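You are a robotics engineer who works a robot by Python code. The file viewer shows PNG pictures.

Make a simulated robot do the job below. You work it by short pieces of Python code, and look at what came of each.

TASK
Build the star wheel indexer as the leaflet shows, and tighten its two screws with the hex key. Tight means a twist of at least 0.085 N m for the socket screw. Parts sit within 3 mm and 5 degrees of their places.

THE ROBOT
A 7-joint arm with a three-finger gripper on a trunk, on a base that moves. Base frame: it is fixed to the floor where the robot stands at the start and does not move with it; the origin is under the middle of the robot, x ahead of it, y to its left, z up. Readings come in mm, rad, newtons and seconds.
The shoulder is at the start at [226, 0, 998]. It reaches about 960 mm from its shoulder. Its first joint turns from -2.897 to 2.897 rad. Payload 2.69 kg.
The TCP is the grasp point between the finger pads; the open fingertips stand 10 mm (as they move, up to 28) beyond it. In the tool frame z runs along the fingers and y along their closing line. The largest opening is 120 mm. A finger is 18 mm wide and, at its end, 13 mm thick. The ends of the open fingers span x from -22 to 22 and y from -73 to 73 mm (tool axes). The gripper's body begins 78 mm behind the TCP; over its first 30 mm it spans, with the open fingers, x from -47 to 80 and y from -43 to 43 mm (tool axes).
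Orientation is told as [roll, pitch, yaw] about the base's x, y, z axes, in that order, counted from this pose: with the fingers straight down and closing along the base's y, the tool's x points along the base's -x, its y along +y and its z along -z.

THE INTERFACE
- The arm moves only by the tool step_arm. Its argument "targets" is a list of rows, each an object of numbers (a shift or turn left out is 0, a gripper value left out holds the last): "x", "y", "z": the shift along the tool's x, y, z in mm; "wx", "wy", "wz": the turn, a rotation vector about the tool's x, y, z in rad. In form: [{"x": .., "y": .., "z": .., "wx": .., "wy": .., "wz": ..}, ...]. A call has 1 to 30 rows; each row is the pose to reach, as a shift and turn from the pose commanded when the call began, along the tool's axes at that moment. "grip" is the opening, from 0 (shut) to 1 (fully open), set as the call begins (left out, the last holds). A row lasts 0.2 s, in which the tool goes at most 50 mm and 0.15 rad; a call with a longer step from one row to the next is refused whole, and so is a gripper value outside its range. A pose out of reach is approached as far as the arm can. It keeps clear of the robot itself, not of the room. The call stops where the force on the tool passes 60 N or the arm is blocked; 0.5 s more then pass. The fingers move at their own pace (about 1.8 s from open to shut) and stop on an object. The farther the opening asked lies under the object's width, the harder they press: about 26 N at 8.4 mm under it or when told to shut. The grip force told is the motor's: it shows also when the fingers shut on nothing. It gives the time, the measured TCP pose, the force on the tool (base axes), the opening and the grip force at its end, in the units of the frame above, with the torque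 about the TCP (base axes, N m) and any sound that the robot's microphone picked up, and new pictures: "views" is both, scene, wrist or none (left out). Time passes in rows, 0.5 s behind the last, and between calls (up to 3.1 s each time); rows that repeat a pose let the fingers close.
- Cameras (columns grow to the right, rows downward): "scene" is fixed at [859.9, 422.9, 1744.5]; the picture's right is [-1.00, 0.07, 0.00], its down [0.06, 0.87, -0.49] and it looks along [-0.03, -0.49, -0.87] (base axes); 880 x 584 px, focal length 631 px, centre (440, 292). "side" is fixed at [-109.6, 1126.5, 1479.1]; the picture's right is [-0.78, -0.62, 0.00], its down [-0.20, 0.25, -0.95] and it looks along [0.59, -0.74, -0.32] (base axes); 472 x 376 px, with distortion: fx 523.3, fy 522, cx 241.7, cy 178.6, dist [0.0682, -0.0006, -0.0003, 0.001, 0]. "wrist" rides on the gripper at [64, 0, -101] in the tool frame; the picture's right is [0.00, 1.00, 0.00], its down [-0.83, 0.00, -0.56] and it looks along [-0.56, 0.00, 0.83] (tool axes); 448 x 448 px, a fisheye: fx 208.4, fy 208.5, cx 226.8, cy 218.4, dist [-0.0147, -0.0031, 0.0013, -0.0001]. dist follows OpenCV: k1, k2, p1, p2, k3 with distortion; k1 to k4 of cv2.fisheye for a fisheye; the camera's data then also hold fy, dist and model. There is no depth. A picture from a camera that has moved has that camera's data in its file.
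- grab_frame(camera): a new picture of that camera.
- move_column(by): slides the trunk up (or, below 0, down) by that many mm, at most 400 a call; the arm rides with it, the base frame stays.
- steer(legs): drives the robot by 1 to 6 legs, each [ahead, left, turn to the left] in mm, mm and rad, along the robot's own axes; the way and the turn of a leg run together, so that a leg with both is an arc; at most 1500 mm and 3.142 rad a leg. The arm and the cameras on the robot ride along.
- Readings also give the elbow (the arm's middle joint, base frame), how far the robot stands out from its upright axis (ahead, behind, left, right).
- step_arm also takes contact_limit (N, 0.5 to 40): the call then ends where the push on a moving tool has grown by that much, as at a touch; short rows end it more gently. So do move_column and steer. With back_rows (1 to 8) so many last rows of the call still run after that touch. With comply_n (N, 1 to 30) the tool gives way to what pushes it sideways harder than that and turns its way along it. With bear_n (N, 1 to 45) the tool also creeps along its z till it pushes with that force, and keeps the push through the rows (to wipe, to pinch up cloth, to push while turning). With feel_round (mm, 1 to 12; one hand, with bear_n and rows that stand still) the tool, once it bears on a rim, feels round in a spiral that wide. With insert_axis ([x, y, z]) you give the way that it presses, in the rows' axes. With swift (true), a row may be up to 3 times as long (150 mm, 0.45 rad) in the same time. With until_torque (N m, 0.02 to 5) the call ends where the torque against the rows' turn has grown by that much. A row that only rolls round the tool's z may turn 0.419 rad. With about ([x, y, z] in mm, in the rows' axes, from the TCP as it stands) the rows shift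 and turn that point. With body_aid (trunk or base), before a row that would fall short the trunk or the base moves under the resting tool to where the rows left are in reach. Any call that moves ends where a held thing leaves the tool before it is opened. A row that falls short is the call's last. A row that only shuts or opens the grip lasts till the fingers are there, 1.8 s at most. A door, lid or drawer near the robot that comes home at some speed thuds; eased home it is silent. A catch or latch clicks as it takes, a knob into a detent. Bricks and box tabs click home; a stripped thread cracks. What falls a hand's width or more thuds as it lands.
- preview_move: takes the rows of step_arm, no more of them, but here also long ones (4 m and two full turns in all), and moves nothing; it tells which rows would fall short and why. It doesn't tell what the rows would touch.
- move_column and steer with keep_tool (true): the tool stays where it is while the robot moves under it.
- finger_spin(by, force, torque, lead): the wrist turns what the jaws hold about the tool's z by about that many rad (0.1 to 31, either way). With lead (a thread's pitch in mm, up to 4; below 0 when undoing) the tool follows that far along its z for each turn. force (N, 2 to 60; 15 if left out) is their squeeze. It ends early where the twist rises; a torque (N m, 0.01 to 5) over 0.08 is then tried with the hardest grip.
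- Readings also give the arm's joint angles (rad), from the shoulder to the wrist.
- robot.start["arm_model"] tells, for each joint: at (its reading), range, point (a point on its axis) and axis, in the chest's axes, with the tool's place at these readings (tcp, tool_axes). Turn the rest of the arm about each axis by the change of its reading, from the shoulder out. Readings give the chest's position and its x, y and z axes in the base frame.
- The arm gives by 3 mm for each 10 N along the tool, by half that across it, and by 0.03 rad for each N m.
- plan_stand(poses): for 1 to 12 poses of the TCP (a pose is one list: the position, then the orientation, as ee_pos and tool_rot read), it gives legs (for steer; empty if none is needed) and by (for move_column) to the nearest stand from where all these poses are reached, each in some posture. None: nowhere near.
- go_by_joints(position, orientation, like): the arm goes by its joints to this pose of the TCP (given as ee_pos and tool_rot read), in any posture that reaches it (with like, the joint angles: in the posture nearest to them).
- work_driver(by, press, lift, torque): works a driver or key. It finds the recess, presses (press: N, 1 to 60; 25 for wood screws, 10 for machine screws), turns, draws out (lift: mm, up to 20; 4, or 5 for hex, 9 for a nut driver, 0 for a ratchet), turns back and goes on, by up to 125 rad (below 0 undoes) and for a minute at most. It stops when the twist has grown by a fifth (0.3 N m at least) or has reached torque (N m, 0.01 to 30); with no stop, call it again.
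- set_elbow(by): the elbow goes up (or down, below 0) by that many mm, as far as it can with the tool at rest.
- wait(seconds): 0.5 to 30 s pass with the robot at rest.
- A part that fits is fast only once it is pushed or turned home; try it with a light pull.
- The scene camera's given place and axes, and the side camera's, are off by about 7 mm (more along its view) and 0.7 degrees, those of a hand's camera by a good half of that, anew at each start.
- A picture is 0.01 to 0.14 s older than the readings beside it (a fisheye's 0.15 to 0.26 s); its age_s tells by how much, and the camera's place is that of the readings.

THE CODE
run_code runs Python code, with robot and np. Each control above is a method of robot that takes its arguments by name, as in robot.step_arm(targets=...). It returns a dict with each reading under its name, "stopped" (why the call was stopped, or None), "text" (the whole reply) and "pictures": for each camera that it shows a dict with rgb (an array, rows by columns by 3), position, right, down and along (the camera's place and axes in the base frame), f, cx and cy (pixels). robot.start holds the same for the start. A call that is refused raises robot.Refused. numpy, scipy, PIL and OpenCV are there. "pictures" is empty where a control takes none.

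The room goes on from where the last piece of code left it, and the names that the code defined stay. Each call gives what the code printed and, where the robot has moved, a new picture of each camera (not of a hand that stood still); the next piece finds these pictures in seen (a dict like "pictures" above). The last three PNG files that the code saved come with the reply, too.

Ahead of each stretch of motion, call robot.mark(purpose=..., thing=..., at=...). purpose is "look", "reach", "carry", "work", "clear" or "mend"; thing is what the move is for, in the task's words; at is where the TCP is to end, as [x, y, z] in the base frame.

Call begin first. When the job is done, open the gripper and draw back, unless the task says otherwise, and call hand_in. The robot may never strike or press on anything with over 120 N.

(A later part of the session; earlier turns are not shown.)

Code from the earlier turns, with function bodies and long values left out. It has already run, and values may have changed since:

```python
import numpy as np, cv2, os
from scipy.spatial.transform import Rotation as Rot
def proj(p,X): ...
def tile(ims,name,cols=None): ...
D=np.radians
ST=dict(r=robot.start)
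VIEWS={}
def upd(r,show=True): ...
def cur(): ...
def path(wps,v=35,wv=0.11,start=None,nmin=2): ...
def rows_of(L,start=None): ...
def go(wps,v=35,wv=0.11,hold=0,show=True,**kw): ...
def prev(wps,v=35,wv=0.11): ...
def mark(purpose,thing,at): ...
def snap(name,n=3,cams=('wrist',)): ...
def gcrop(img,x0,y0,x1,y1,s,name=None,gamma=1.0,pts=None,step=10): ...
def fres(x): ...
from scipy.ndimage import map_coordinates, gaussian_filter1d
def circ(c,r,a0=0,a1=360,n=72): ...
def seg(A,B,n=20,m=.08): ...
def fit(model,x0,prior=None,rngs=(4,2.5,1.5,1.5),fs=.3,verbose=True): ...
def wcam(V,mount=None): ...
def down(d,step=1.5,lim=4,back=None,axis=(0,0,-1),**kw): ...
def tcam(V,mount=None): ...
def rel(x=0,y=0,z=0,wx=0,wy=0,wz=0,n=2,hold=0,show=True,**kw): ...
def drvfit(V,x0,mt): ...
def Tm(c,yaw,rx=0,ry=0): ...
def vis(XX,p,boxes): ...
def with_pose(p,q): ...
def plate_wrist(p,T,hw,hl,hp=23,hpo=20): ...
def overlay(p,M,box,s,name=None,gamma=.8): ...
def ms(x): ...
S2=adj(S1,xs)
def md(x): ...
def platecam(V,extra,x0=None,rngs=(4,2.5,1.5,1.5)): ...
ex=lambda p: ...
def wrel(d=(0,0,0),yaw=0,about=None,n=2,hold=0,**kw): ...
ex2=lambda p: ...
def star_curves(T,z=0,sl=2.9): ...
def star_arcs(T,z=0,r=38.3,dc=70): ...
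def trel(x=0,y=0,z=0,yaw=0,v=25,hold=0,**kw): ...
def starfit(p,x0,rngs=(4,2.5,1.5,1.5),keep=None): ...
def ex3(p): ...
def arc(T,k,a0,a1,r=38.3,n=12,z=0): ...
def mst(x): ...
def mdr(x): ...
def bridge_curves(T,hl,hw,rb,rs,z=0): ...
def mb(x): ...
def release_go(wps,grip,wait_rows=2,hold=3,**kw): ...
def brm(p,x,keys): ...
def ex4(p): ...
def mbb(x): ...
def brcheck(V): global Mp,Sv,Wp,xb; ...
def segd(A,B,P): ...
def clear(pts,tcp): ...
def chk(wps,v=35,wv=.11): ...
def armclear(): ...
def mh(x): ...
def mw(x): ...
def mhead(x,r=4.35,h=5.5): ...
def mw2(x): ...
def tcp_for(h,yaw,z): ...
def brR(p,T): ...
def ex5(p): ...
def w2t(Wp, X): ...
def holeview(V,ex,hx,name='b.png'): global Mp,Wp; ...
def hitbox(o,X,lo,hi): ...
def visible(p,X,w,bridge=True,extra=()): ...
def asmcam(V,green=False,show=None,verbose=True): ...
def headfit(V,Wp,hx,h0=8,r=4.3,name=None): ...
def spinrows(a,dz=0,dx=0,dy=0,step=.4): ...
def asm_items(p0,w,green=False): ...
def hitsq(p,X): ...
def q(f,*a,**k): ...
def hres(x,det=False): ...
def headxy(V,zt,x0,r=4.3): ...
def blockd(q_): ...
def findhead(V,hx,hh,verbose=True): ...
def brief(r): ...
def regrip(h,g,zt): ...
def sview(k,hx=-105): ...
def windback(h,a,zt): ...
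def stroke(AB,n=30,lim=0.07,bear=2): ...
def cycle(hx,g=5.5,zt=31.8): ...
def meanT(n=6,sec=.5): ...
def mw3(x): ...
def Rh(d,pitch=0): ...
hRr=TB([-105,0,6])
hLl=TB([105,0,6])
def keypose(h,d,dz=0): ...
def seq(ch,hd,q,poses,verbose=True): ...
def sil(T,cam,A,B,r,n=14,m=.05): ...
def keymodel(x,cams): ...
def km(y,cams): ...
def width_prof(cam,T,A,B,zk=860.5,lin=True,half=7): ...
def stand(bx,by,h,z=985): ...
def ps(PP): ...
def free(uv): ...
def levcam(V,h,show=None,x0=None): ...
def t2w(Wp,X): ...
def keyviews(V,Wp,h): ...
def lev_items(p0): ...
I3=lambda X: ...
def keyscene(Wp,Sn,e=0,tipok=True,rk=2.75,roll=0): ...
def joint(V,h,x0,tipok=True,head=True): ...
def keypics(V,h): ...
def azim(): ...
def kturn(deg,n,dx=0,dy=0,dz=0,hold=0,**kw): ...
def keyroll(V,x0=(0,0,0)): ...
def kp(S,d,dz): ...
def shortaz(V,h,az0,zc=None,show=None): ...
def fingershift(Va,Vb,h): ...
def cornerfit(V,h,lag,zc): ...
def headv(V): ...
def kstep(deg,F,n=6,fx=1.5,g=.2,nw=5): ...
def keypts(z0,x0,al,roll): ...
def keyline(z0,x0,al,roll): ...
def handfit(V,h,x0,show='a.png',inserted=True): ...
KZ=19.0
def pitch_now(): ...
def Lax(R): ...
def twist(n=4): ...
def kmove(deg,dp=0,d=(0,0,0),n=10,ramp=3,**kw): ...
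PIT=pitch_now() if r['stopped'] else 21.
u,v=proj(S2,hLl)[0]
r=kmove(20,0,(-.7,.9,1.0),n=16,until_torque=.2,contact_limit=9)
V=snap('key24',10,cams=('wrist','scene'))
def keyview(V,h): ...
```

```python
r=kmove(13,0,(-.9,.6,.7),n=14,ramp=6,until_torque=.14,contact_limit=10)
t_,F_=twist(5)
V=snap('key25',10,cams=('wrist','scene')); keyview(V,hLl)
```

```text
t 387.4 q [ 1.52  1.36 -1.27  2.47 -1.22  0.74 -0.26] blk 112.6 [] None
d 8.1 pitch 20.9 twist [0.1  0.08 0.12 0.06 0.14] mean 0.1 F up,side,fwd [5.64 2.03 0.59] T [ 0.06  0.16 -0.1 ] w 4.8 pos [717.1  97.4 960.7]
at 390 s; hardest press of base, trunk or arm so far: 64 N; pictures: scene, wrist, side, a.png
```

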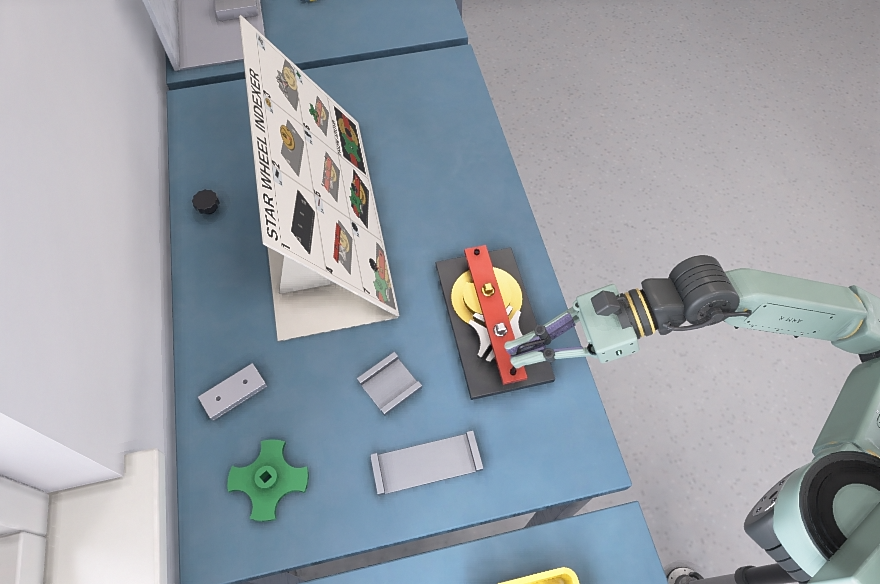

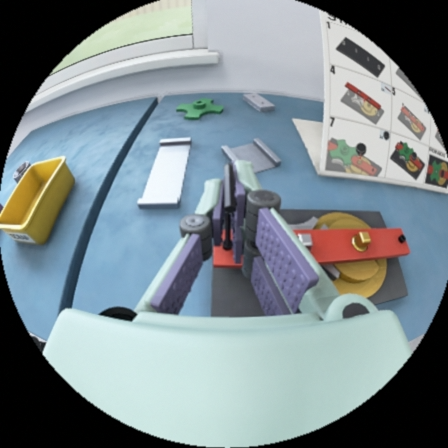

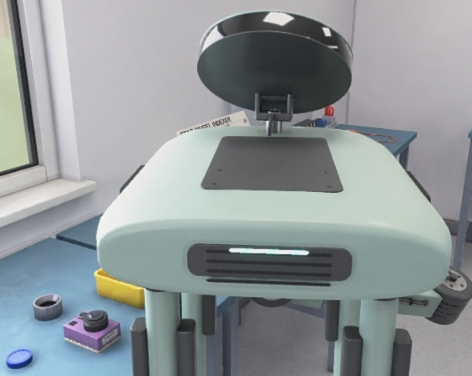

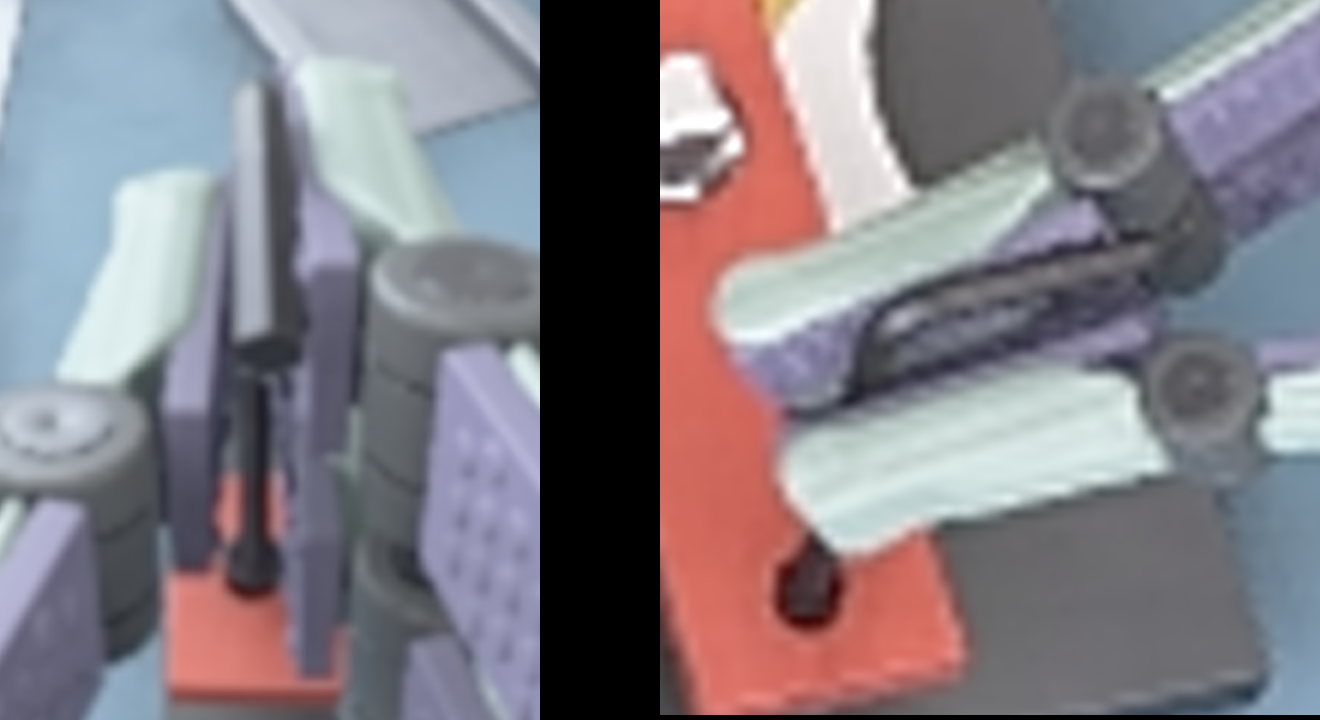

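```python
r=kmove(7,0,(.3,.7,.3),n=9,ramp=4,until_torque=.15,contact_limit=10)
t_,F_=twist(6)
V=snap('key26',10,cams=('wrist','scene')); keyview(V,hLl)
```

```text
t 392.5 q [ 1.57  1.45 -1.29  2.55 -1.4   0.62 -0.01] blk 103.8 [] None
d 1.1 pitch 20.8 twist [0.11 0.08 0.09 0.09 0.12 0.09] mean 0.096 F up,side,fwd [ 5.65  1.85 -2.17] T [ 0.06 -0.05 -0.06] w 4.7 pos [717.5  99.2 961.5]
at 396 s; hardest press of base, trunk or arm so far: 64 N; pictures: scene, wrist, side, a.png
```

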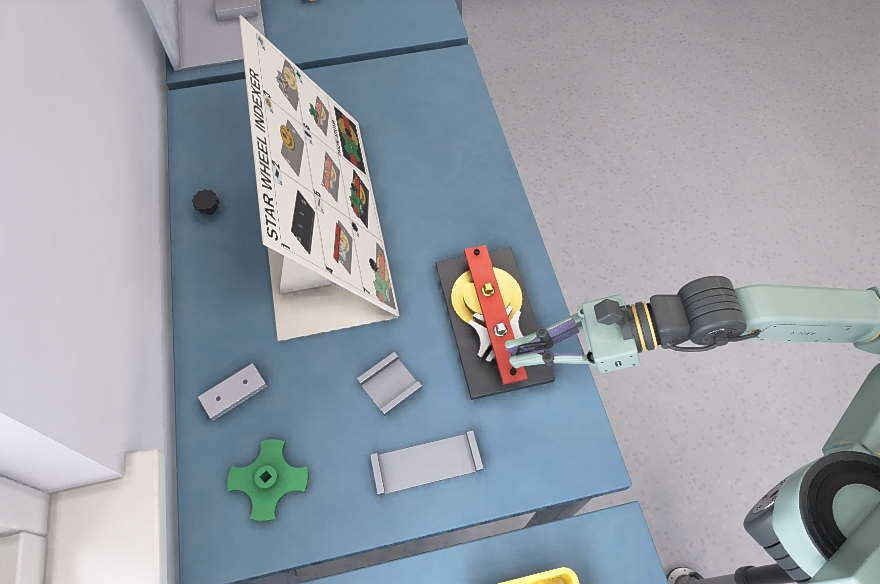

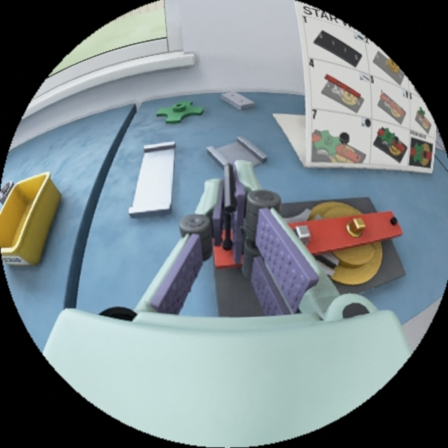

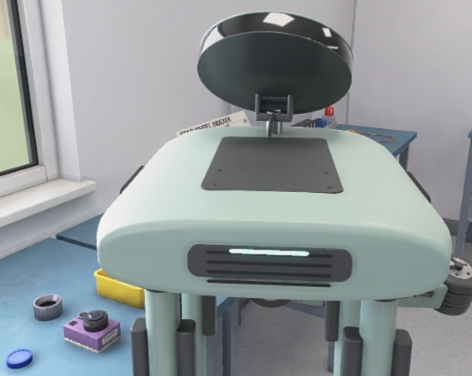

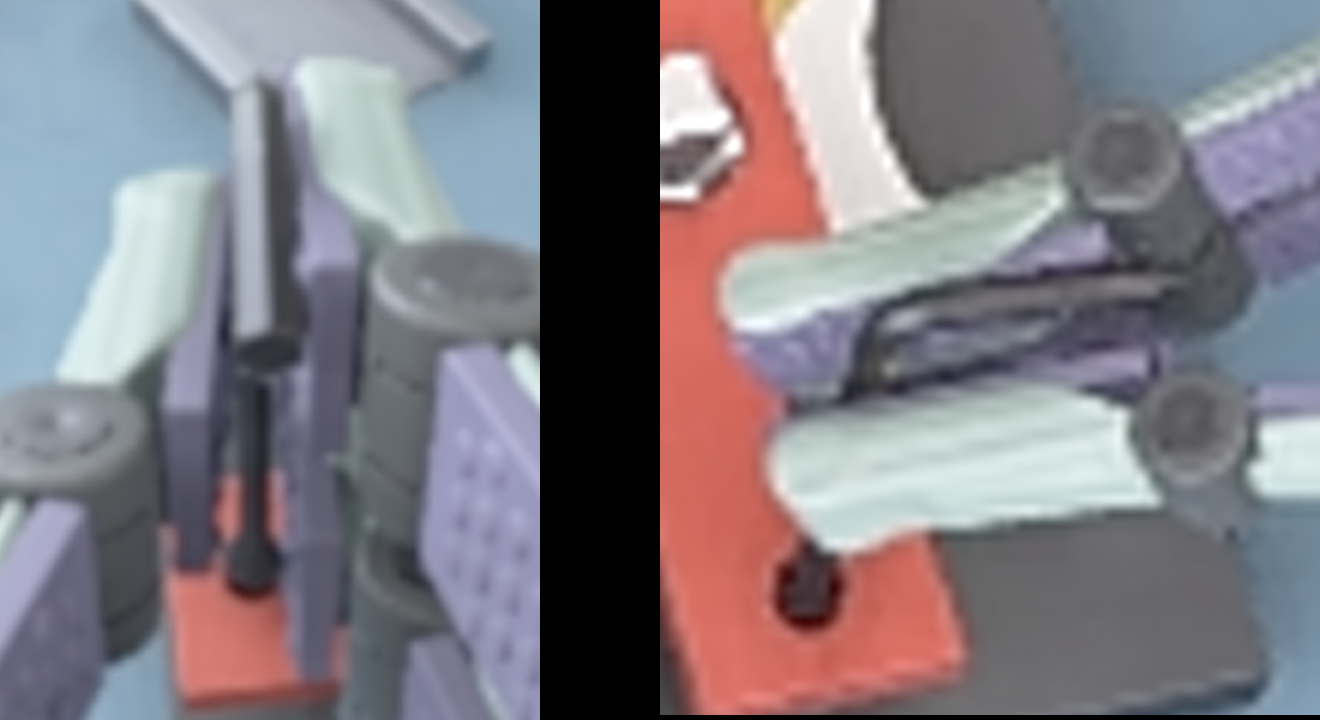

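```python
def headv2(V,v0=240,v1=275):
    g=np.asarray(V['wrist']['rgb'],float)[...,0]; vv=np.arange(v0,v1,.05); pr=np.mean([map_coordinates(g,[vv,np.full_like(vv,u)],order=3) for u in np.arange(226,228.6,.5)],0)
    dd=np.gradient(gaussian_filter1d(pr,4)); vb=vv[dd.argmax()]; uu=np.arange(219,234,.05)
    def cen(a,b):
        pr=np.mean([map_coordinates(g,[np.full_like(uu,v),uu],order=3) for v in np.arange(a,b,.5)],0); dd=np.gradient(gaussian_filter1d(pr,4)); return [round(float(uu[dd.argmin()]),2),round(float(uu[dd.argmax()]),2)]
    return round(float(vb),2),cen(vb-4,vb-2),cen(232,238)
for k in('key23','key24','key25','key26'): print(k,headv2(VIEWS[k]))
def kq(S,d,dz): R=Rh(d,-PIT); return np.array(S,float)+[0,0,dz]-KZ*R[:,2],R
def axis(): p,R=cur(); return p+KZ*R[:,2]
print([ (VIEWS[k]['p']+KZ*VIEWS[k]['R'][:,2]).round(1) for k in('key21','key22','key23','key24','key25','key26')])
S_=axis(); a0=azim(); S8=np.array([733.0,102.0,S_[2]])
mark('work','left screw',kq(S8,68,9)[0])
W=[kq(S_,a0+5,.8),kq(S_,a0+7,7),kq(S_,a0+15,11.5),kq((S_+S8)/2,40,12),kq(S8,60,11),kq(S8,68,9)]
r=go(W,v=5,wv=.1,hold=3)
V=snap('key27',12,cams=('wrist','scene')); print(headv2(V),axis())
u,v=proj(S2,hLl)[0]; tile([gcrop(V['wrist']['rgb'],208,225,248,270,14,None,.6),gcrop(V['scene']['rgb'],u-12,v-18,u+16,v+10,22,None,.6)],'b.png'); keyview(V,hLl)
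```

```text
key23 (250.5, [222.3, 231.55], [224.3, 229.85])
key24 (249.8, [222.4, 231.35], [224.65, 229.8])
key25 (249.95, [222.4, 231.45], [224.8, 229.85])
key26 (250.05, [222.4, 231.45], [224.8, 229.85])
[array([732. , 102. , 955.4]), array([733.1, 101.7, 956.5]), array([734.9, 102.9, 953.8]), array([734.7,  99.9, 953.5]), array([734.7,  99.9, 953.9]), array([735.3,  99.5, 954.7])]
t 399.2 pos [727.9, 85.6, 970.0] rot [  -0.97   69.5  -112.64] F [0.9, 0.9, -0.4] T [-0.01, -0.01, -0.01] w 4.7 gf 24.0 stop None
   q [ 0.92  1.28 -1.12  1.71 -0.61  1.67 -1.1 ] elb [348.2, 14.3, 896.6] chest [369.3, 436.4, 985.6]
   > mean force: [-0.07, 0.2, -0.66]
   > joints allow a turn about the tool's z of: [4.887, -2.269]
   > hardest press of base, trunk or arm so far: 64 N
   > stops so far: 2
(254.4, [222.4, 231.3], [231.85, 229.95]) [734.45 102.15 963.35]
at 399 s; hardest press of base, trunk or arm so far: 64 N; pictures: scene, wrist, side, b.png, a.png
```

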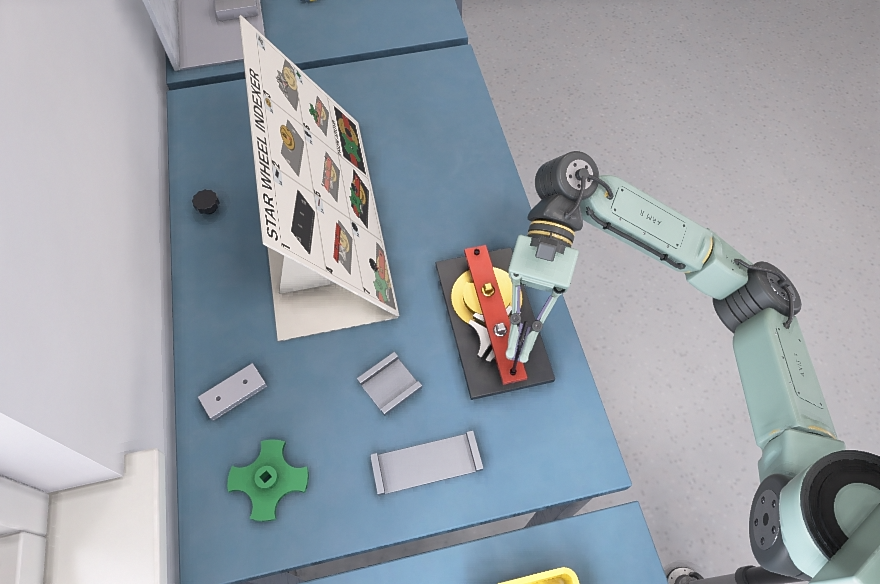

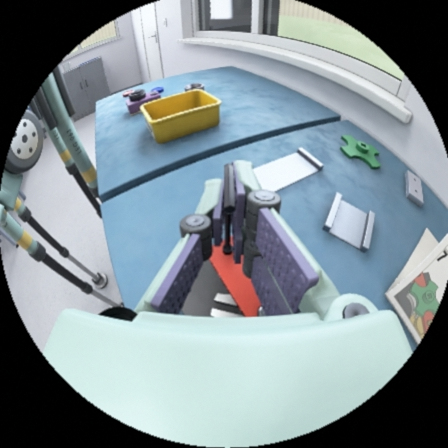

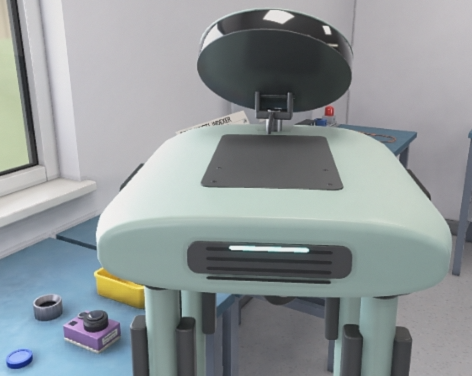

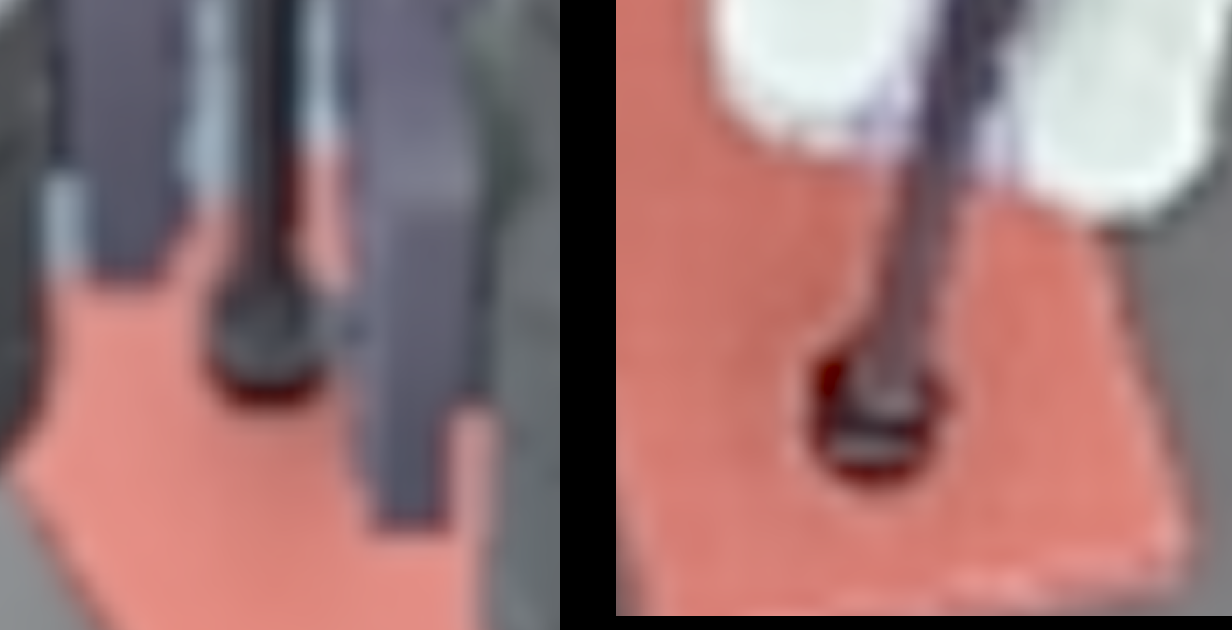

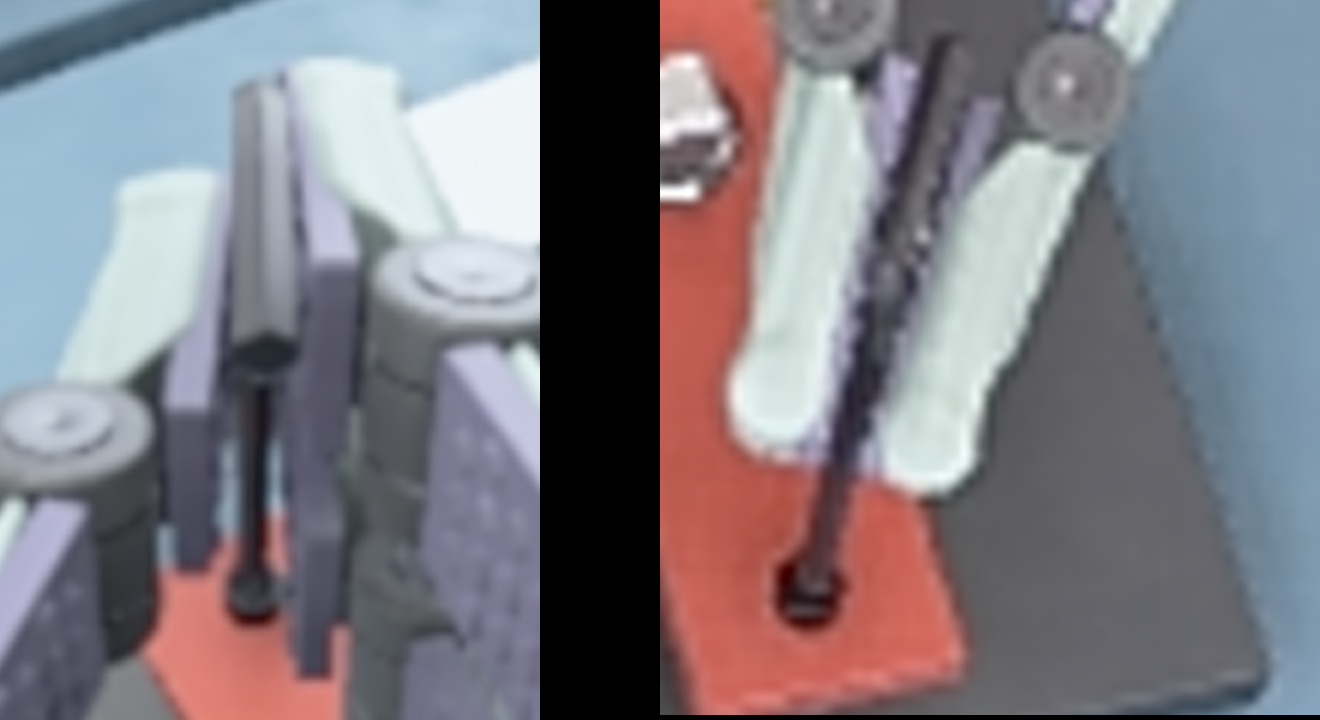

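```python
def kdown(depth,fast,fwd=0,side=0,lim=7,turn=0):
    p,R=cur(); R=Rh(azim(),-PIT); A=Lax(R); zs=list(np.arange(2,fast+.01,2)); z=zs[-1] if zs else 0
    zs+=list(np.linspace(z,depth,int(np.ceil((depth-z)/.7))+1)[1:]); T=[]
    for i,z in enumerate(zs):
        k=min(1,(i+1)/2); s=R.T@A@np.array([-z,side*k,fwd*k]); w=R.T@np.array([0,0,-D(turn)*max(0,(z-fast)/(depth-fast))])
        T.append(dict(zip(('x','y','z','wx','wy','wz'),map(float,np.r_[s,w]))))
    return upd(robot.step_arm(targets=T,about=[0,0,KZ],contact_limit=lim))
r=kdown(10,4,fwd=-.1,turn=1.5)
t_,F_=twist(2)
V=snap('key28',10,cams=('wrist','scene')); print(headv2(V),axis())
tile([gcrop(V['wrist']['rgb'],208,225,248,270,14,None,.6),gcrop(V['scene']['rgb'],u-12,v-18,u+16,v+10,22,None,.6)],'b.png')
```

```text
t 401.6 pos [727.7, 86.1, 960.1] rot [  -0.23   69.39 -113.45] F [1.0, -0.4, 5.3] T [0.08, -0.13, -0.03] w 4.7 gf 24.3 stop None
   q [ 0.94  1.26 -1.13  1.73 -0.63  1.65 -1.1 ] elb [341.5, 16.2, 889.5] chest [369.2, 436.6, 985.7]
   > joints allow a turn about the tool's z of: [4.887, -2.269]
   > hardest press of base, trunk or arm so far: 64 N
   > stops so far: 2
d 66.8 pitch 20.6 twist [0.03 0.05] mean 0.04 F up,side,fwd [5.85 2.26 1.19] T [ 0.    0.11 -0.12] w 4.7 pos [727.7  86.1 960.1]
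(249.95, [222.4, 231.3], [232.0, 229.85]) [734.71 102.45 953.41]
at 403 s; hardest press of base, trunk or arm so far: 64 N; pictures: scene, wrist, side, b.png
```

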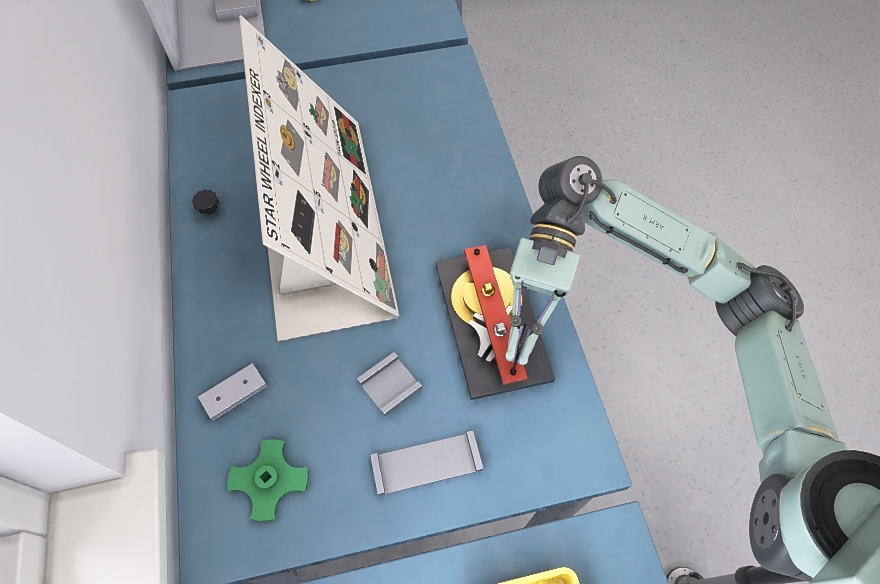

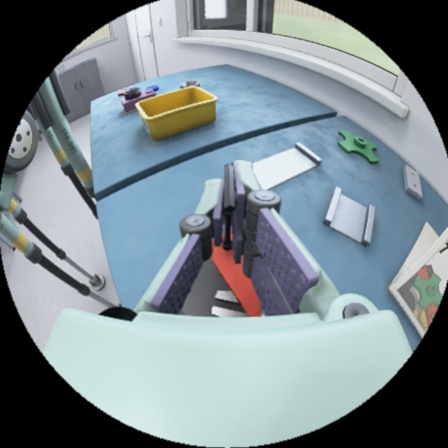

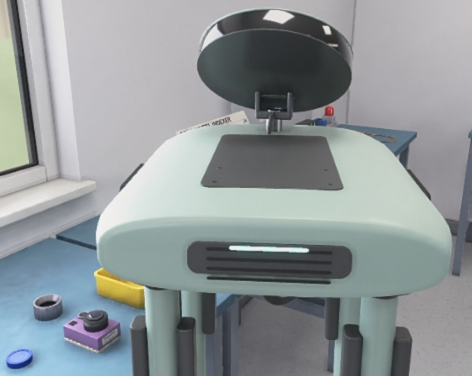

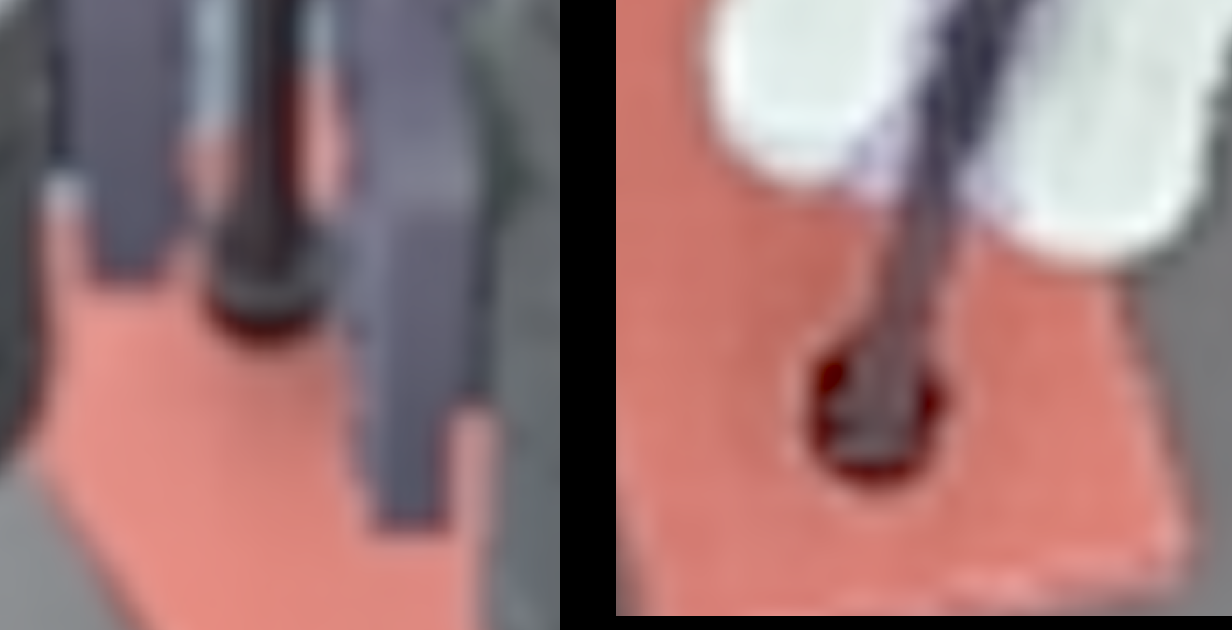

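```python
r=kmove(26,0,(.2,1.0,.4),n=18,ramp=8,until_torque=.2,contact_limit=10)
t_,F_=twist(6)
V=snap('key29',10,cams=('wrist','scene')); print(headv2(V),axis()); keyview(V,hLl)
```

```text
t 408.2 q [ 1.22  1.22 -1.16  2.06 -0.8   1.27 -0.84] blk 128.8 [] None
d 40.6 pitch 20.8 twist [0.17 0.15 0.13 0.14 0.15 0.11] mean 0.14 F up,side,fwd [ 4.65  3.18 -0.79] T [ 0.08  0.09 -0.17] w 5.2 pos [720.6  91.9 960.7]
(250.0, [222.45, 231.6], [224.9, 229.85]) [734.09 103.46 953.96]
at 411 s; hardest press of base, trunk or arm so far: 64 N; pictures: scene, wrist, side, a.png
```

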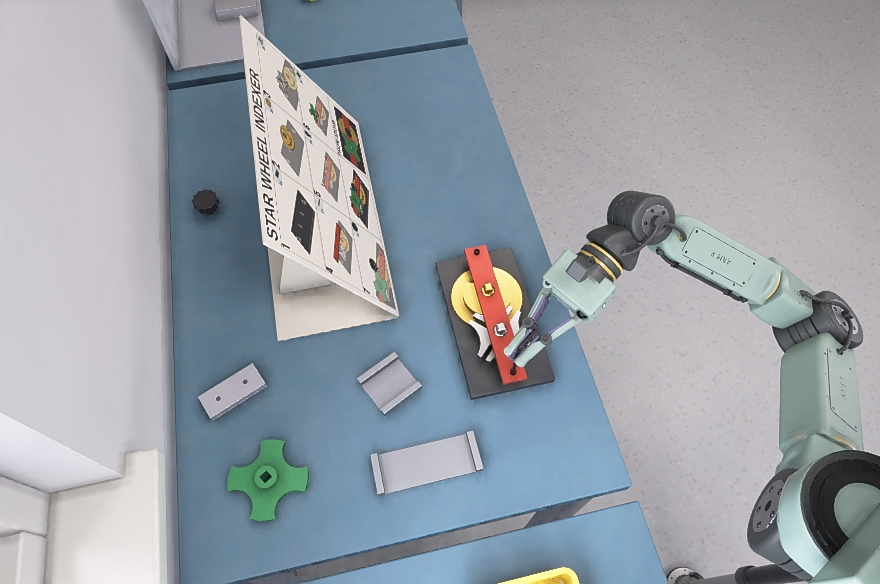

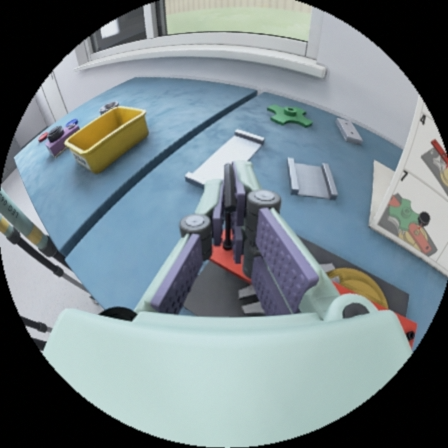

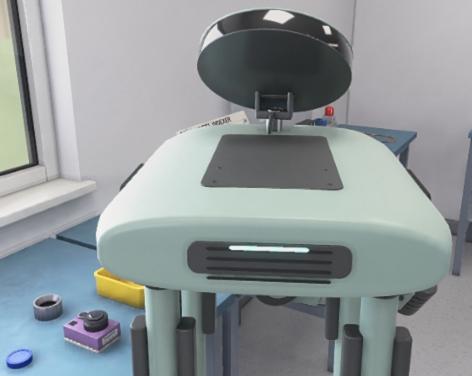

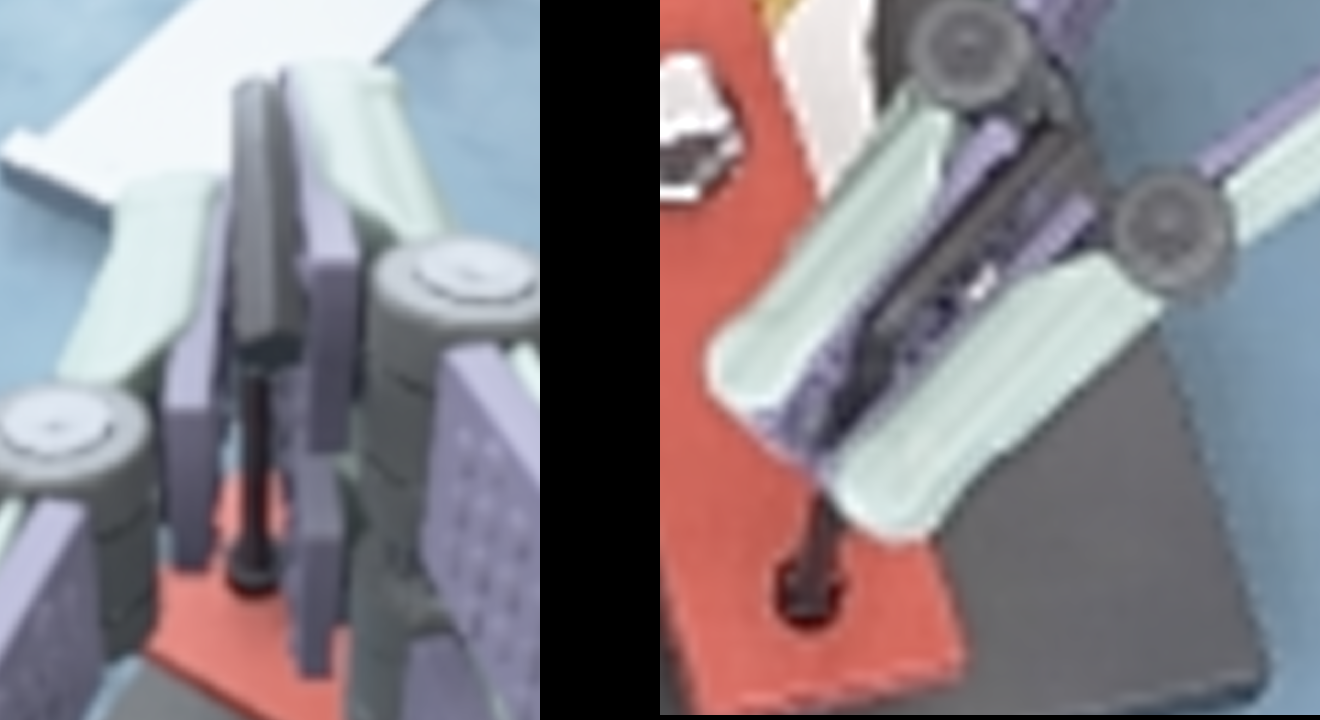

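```python
SL=axis(); SR=np.r_[np.array([734.4,101.7])+(hRr-hLl)[:2],954.0]; print(SR)
r=ST['r']; q0=np.array(r['joint angles']); ch=np.array(r['chest position']); hd=np.arctan2(r['chest axes'][0][1],r['chest axes'][0][0])
o=seq(ch,hd,q0,[cur(),kq(SL,46,28),kq(SR,21,28),kq(SR,21,0),kq(SR,0,0),kq(SR,-15,0),kq(SR,-25,0),kq(SR,-35,0),kq(SR,-45,0),kq(SR,0,10),kq(SR,50,10),kq(SR,58,10)])
prev([kq(SL,46,28),kq(SR,21,28),kq(SR,21,0),kq(SR,0,0),kq(SR,-20,0),kq(SR,-40,0)],v=45,wv=.14)
```

```text
[ 766.24 -105.87  954.  ]
[721.  92. 961.] e 0.0 [ 1.22  1.21 -1.17  2.07 -0.8   1.26 -0.83] elb [254.  56. 873.] wr [ 554.  -51. 1044.] blk 128.8
[722.  91. 989.] e 0.0 [ 1.14  1.27 -1.11  1.98 -0.72  1.34 -0.86] elb [274.  39. 893.] wr [ 569.  -67. 1073.] blk 126.3
[ 750. -112.  989.] e 0.0 [ 1.07  1.36 -1.11  1.55 -0.87  1.24 -0.9 ] elb [293.  23. 926.] wr [ 545. -191. 1073.] blk 120.9
[ 750. -112.  961.] e 0.0 [ 1.08  1.31 -1.14  1.56 -0.89  1.23 -0.93] elb [290.  27. 909.] wr [ 545. -191. 1045.] blk 124.0
[ 749. -106.  961.] e 0.0 [ 1.28  1.36 -1.25  1.9  -1.17  0.83 -0.51] elb [230.  56. 921.] wr [ 529. -106. 1045.] blk 115.8
[ 749. -101.  961.] e 0.0 [ 1.36  1.5  -1.37  2.11 -1.58  0.58  0.06] elb [202.  70. 969.] wr [ 537.  -44. 1045.] blk 101.6
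[750. -98. 961.] e 0.0 [ 1.35  1.48 -1.35  2.21 -2.01  0.68  0.53] elb [207.  67. 962.] wr [ 551.   -5. 1045.] blk 103.8
[752. -96. 961.] e 0.0 [ 1.29  1.43 -1.32  2.3  -2.3   0.9   0.82] elb [225.  56. 944.] wr [ 572.   30. 1045.] blk 109.5
[754. -93. 961.] e 0.0 [ 1.2   1.42 -1.32  2.35 -2.49  1.14  1.04] elb [252.  39. 941.] wr [ 598.   62. 1045.] blk 112.3
[ 749. -106.  971.] e 0.0 [ 1.23  1.28 -1.15  1.9  -1.26  0.93 -0.45] elb [246.  53. 895.] wr [ 529. -106. 1055.] blk 123.5
[ 755. -119.  971.] e 0.0 [ 0.71  1.41 -0.99  0.95 -0.79  1.85 -1.29] elb [415.  -6. 946.] wr [ 614. -288. 1055.] blk 128.6
[ 757. -121.  971.] e 0.0 [ 0.6   1.49 -1.06  0.72 -0.73  2.01 -1.44] elb [456.  -6. 975.] wr [ 640. -307. 1055.] blk 126.4
20 every row is in reach
at 411 s; hardest press of base, trunk or arm so far: 64 N; pictures: scene, wrist, side
```

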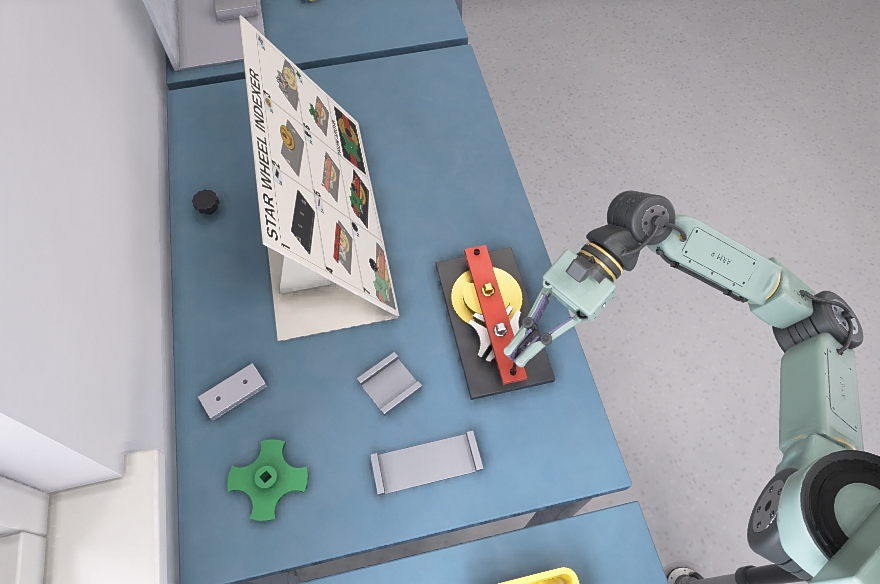

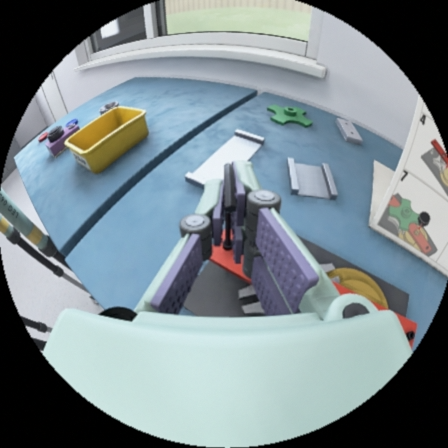

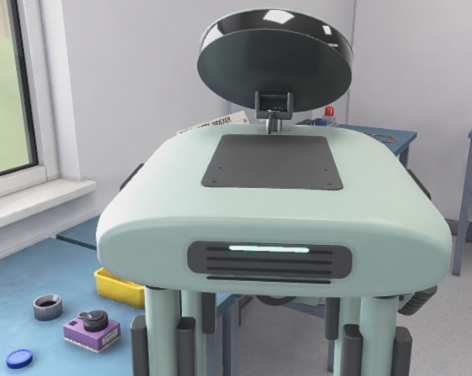

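```python
a0=azim()
mark('carry','hex key',kq(SR,21,9)[0])
L1=path([kq(SL,a0+6,.7),kq(SL,a0+7,5),kq(SL,a0+7,10)],v=4,wv=.06)
W2=[kq(SL+[1,-6,0],a0+6,26),kq((SL+SR)/2,33,32),kq(SR+[-1,6,0],22,24),kq(SR,21,10)]
L2=path(W2,v=28,wv=.1,start=L1[-1]); L=L1+L2+[L2[-1]]*3; print(len(L))
r=upd(robot.step_arm(targets=rows_of(L)))
V=snap('key30',12,cams=('wrist','scene')); print(headv2(V),axis())
def keypics2(V,h):
    u,v=proj(S2,h)[0]; tile([gcrop(V['wrist']['rgb'],208,225,248,270,14,None,.6),gcrop(V['scene']['rgb'],u-12,v-18,u+16,v+10,22,None,.6)],'b.png')
keypics2(V,hRr); keyview(V,hRr)
```

```text
21
t 415.6 pos [749.4, -112.3, 968.9] rot [  -1.38   68.58 -160.26] F [0.0, 0.4, 0.1] T [0.01, 0.02, 0.02] w 4.4 gf 24.4 stop None
   q [ 1.08  1.33 -1.13  1.55 -0.89  1.24 -0.91] elb [294.1, 25.6, 913.4] chest [369.5, 436.3, 983.3]
   > mean force: [-0.09, 0.39, -0.56]
   > joints allow a turn about the tool's z of: [4.712, -2.269]
   > hardest press of base, trunk or arm so far: 64 N
   > stops so far: 2
(253.0, [223.7, 232.45], [224.6, 229.85]) [ 765.89 -105.9   961.96]
at 416 s; hardest press of base, trunk or arm so far: 64 N; pictures: scene, wrist, side, b.png, a.png
```

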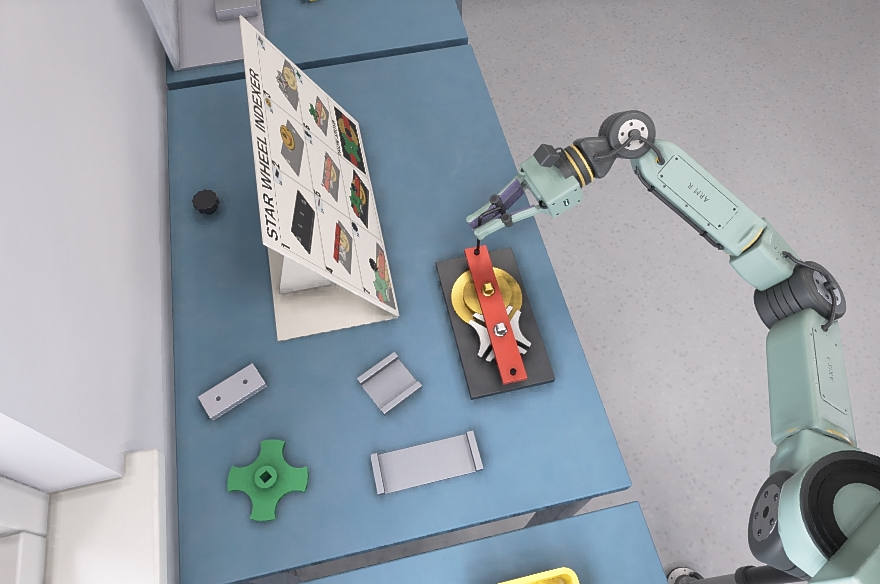

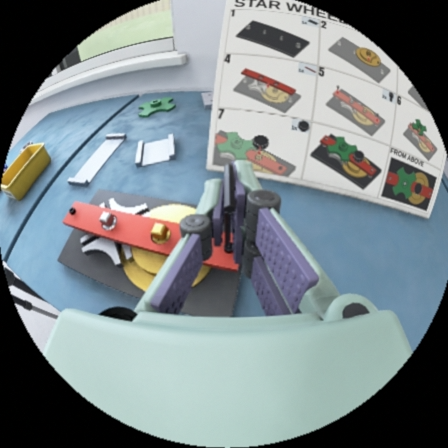

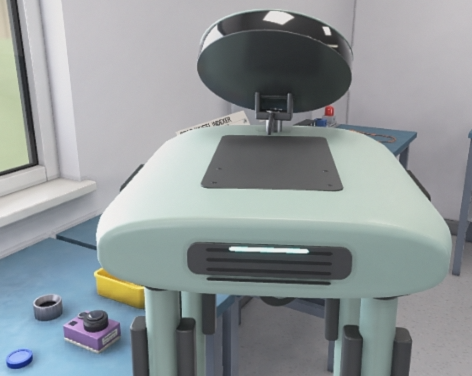

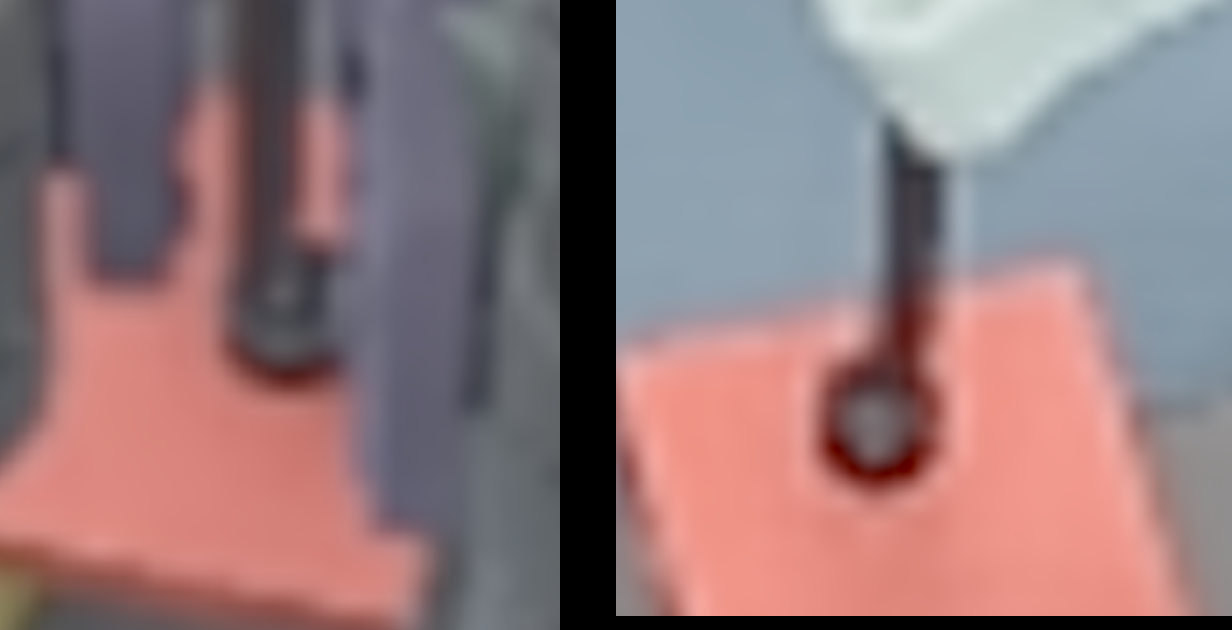

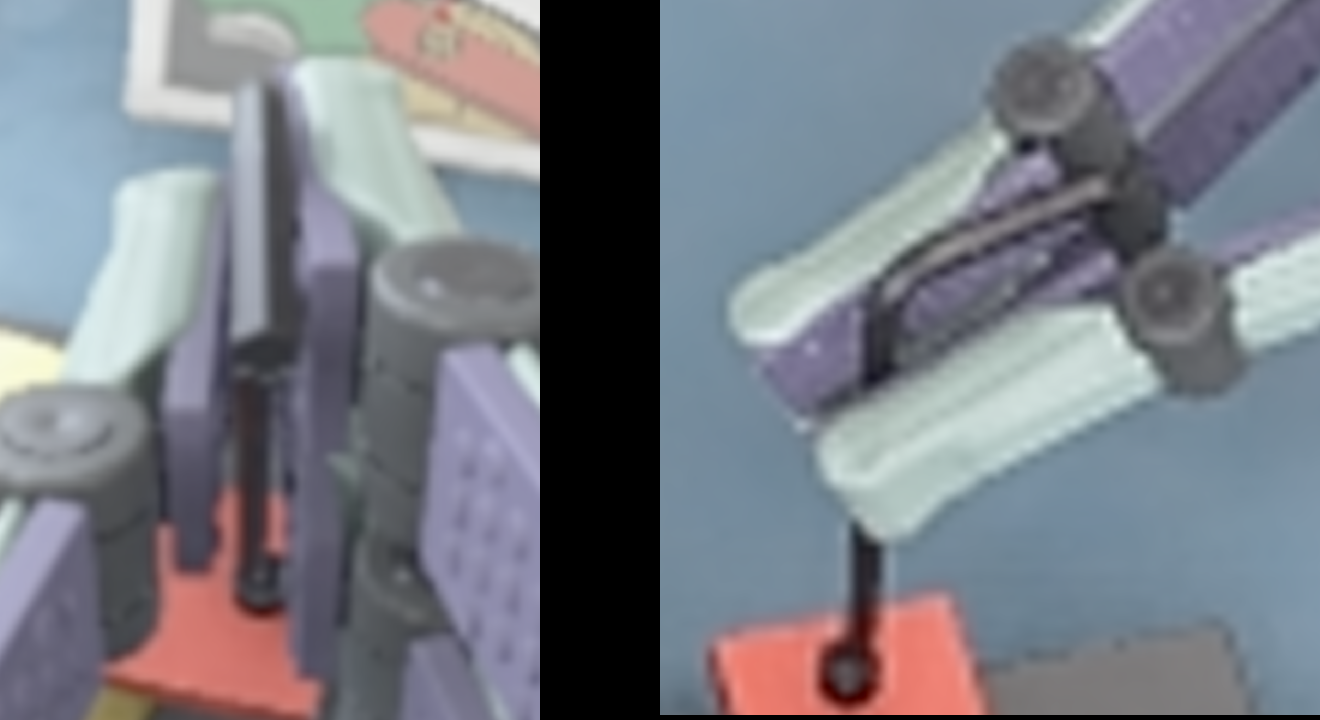

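```python
def sceneoff(V,h,z0=12,z1=24):
    g=np.asarray(V['scene']['rgb'],float); v=S2['position']-h; n=np.array([-v[1],v[0],0]); n/=np.linalg.norm(n); s=np.arange(-8,8.01,.1)
    def cen(P,ch):
        uv=proj(S2,(P[:,None,:]+s[None,:,None]*n).reshape(-1,3)); pr=map_coordinates(g@np.array(ch),[uv[:,1],uv[:,0]],order=3).reshape(len(P),-1).mean(0)
        dd=np.gradient(gaussian_filter1d(pr,3)); return (s[dd[:80].argmin()]+s[80+dd[80:].argmax()])/2
    k=cen(h+np.linspace(z0,z1,16)[:,None]*[0,0,1],[.33,.33,.33]); hd_=cen(h+np.linspace(-5,-1,6)[:,None]*[0,0,1],[1,0,0])
    return round(k,2),round(hd_,2),n
print(sceneoff(V,hRr,14,26)); print(sceneoff(VIEWS['key29'],hLl,10,20),sceneoff(VIEWS['key28'],hLl,10,25))
mark('work','right screw',cur()[0]+[0,0,-8])
r=kdown(9,4,fwd=1.0,side=1.1,turn=1.5)
t_,F_=twist(2)
V=snap('key31',10,cams=('wrist','scene')); print(headv2(V),axis(),sceneoff(V,hRr,14,24)); keypics2(V,hRr)
```

```text
(np.float64(1.35), np.float64(0.15), array([-0.98,  0.18,  0.  ]))
(np.float64(-0.05), np.float64(-0.2), array([-0.93,  0.37,  0.  ])) (np.float64(-0.1), np.float64(-0.15), array([-0.93,  0.37,  0.  ]))
t 417.8 pos [750.4, -114.7, 961.3] rot [  -0.86   68.98 -161.46] F [0.3, -0.5, 4.9] T [0.03, -0.08, -0.02] w 4.4 gf 24.3 stop None
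   q [ 1.09  1.32 -1.14  1.58 -0.91  1.21 -0.9 ] elb [287.5, 28.9, 907.9] chest [369.4, 436.6, 983.4]
   > joints allow a turn about the tool's z of: [4.712, -2.269]
   > hardest press of base, trunk or arm so far: 64 N
   > stops so far: 2
d 19.5 pitch 21.0 twist [-0.04  0.02] mean -0.01 F up,side,fwd [ 4.35 -0.28 -0.49] T [-0.01  0.1  -0.01] w 4.4 pos [ 750.4 -114.8  961.3]
(250.4, [222.4, 231.1], [224.6, 229.8]) [ 767.12 -108.89  954.49] (np.float64(-0.15), np.float64(0.2), array([-0.98,  0.18,  0.  ]))
at 419 s; hardest press of base, trunk or arm so far: 64 N; pictures: scene, wrist, side, b.png
```

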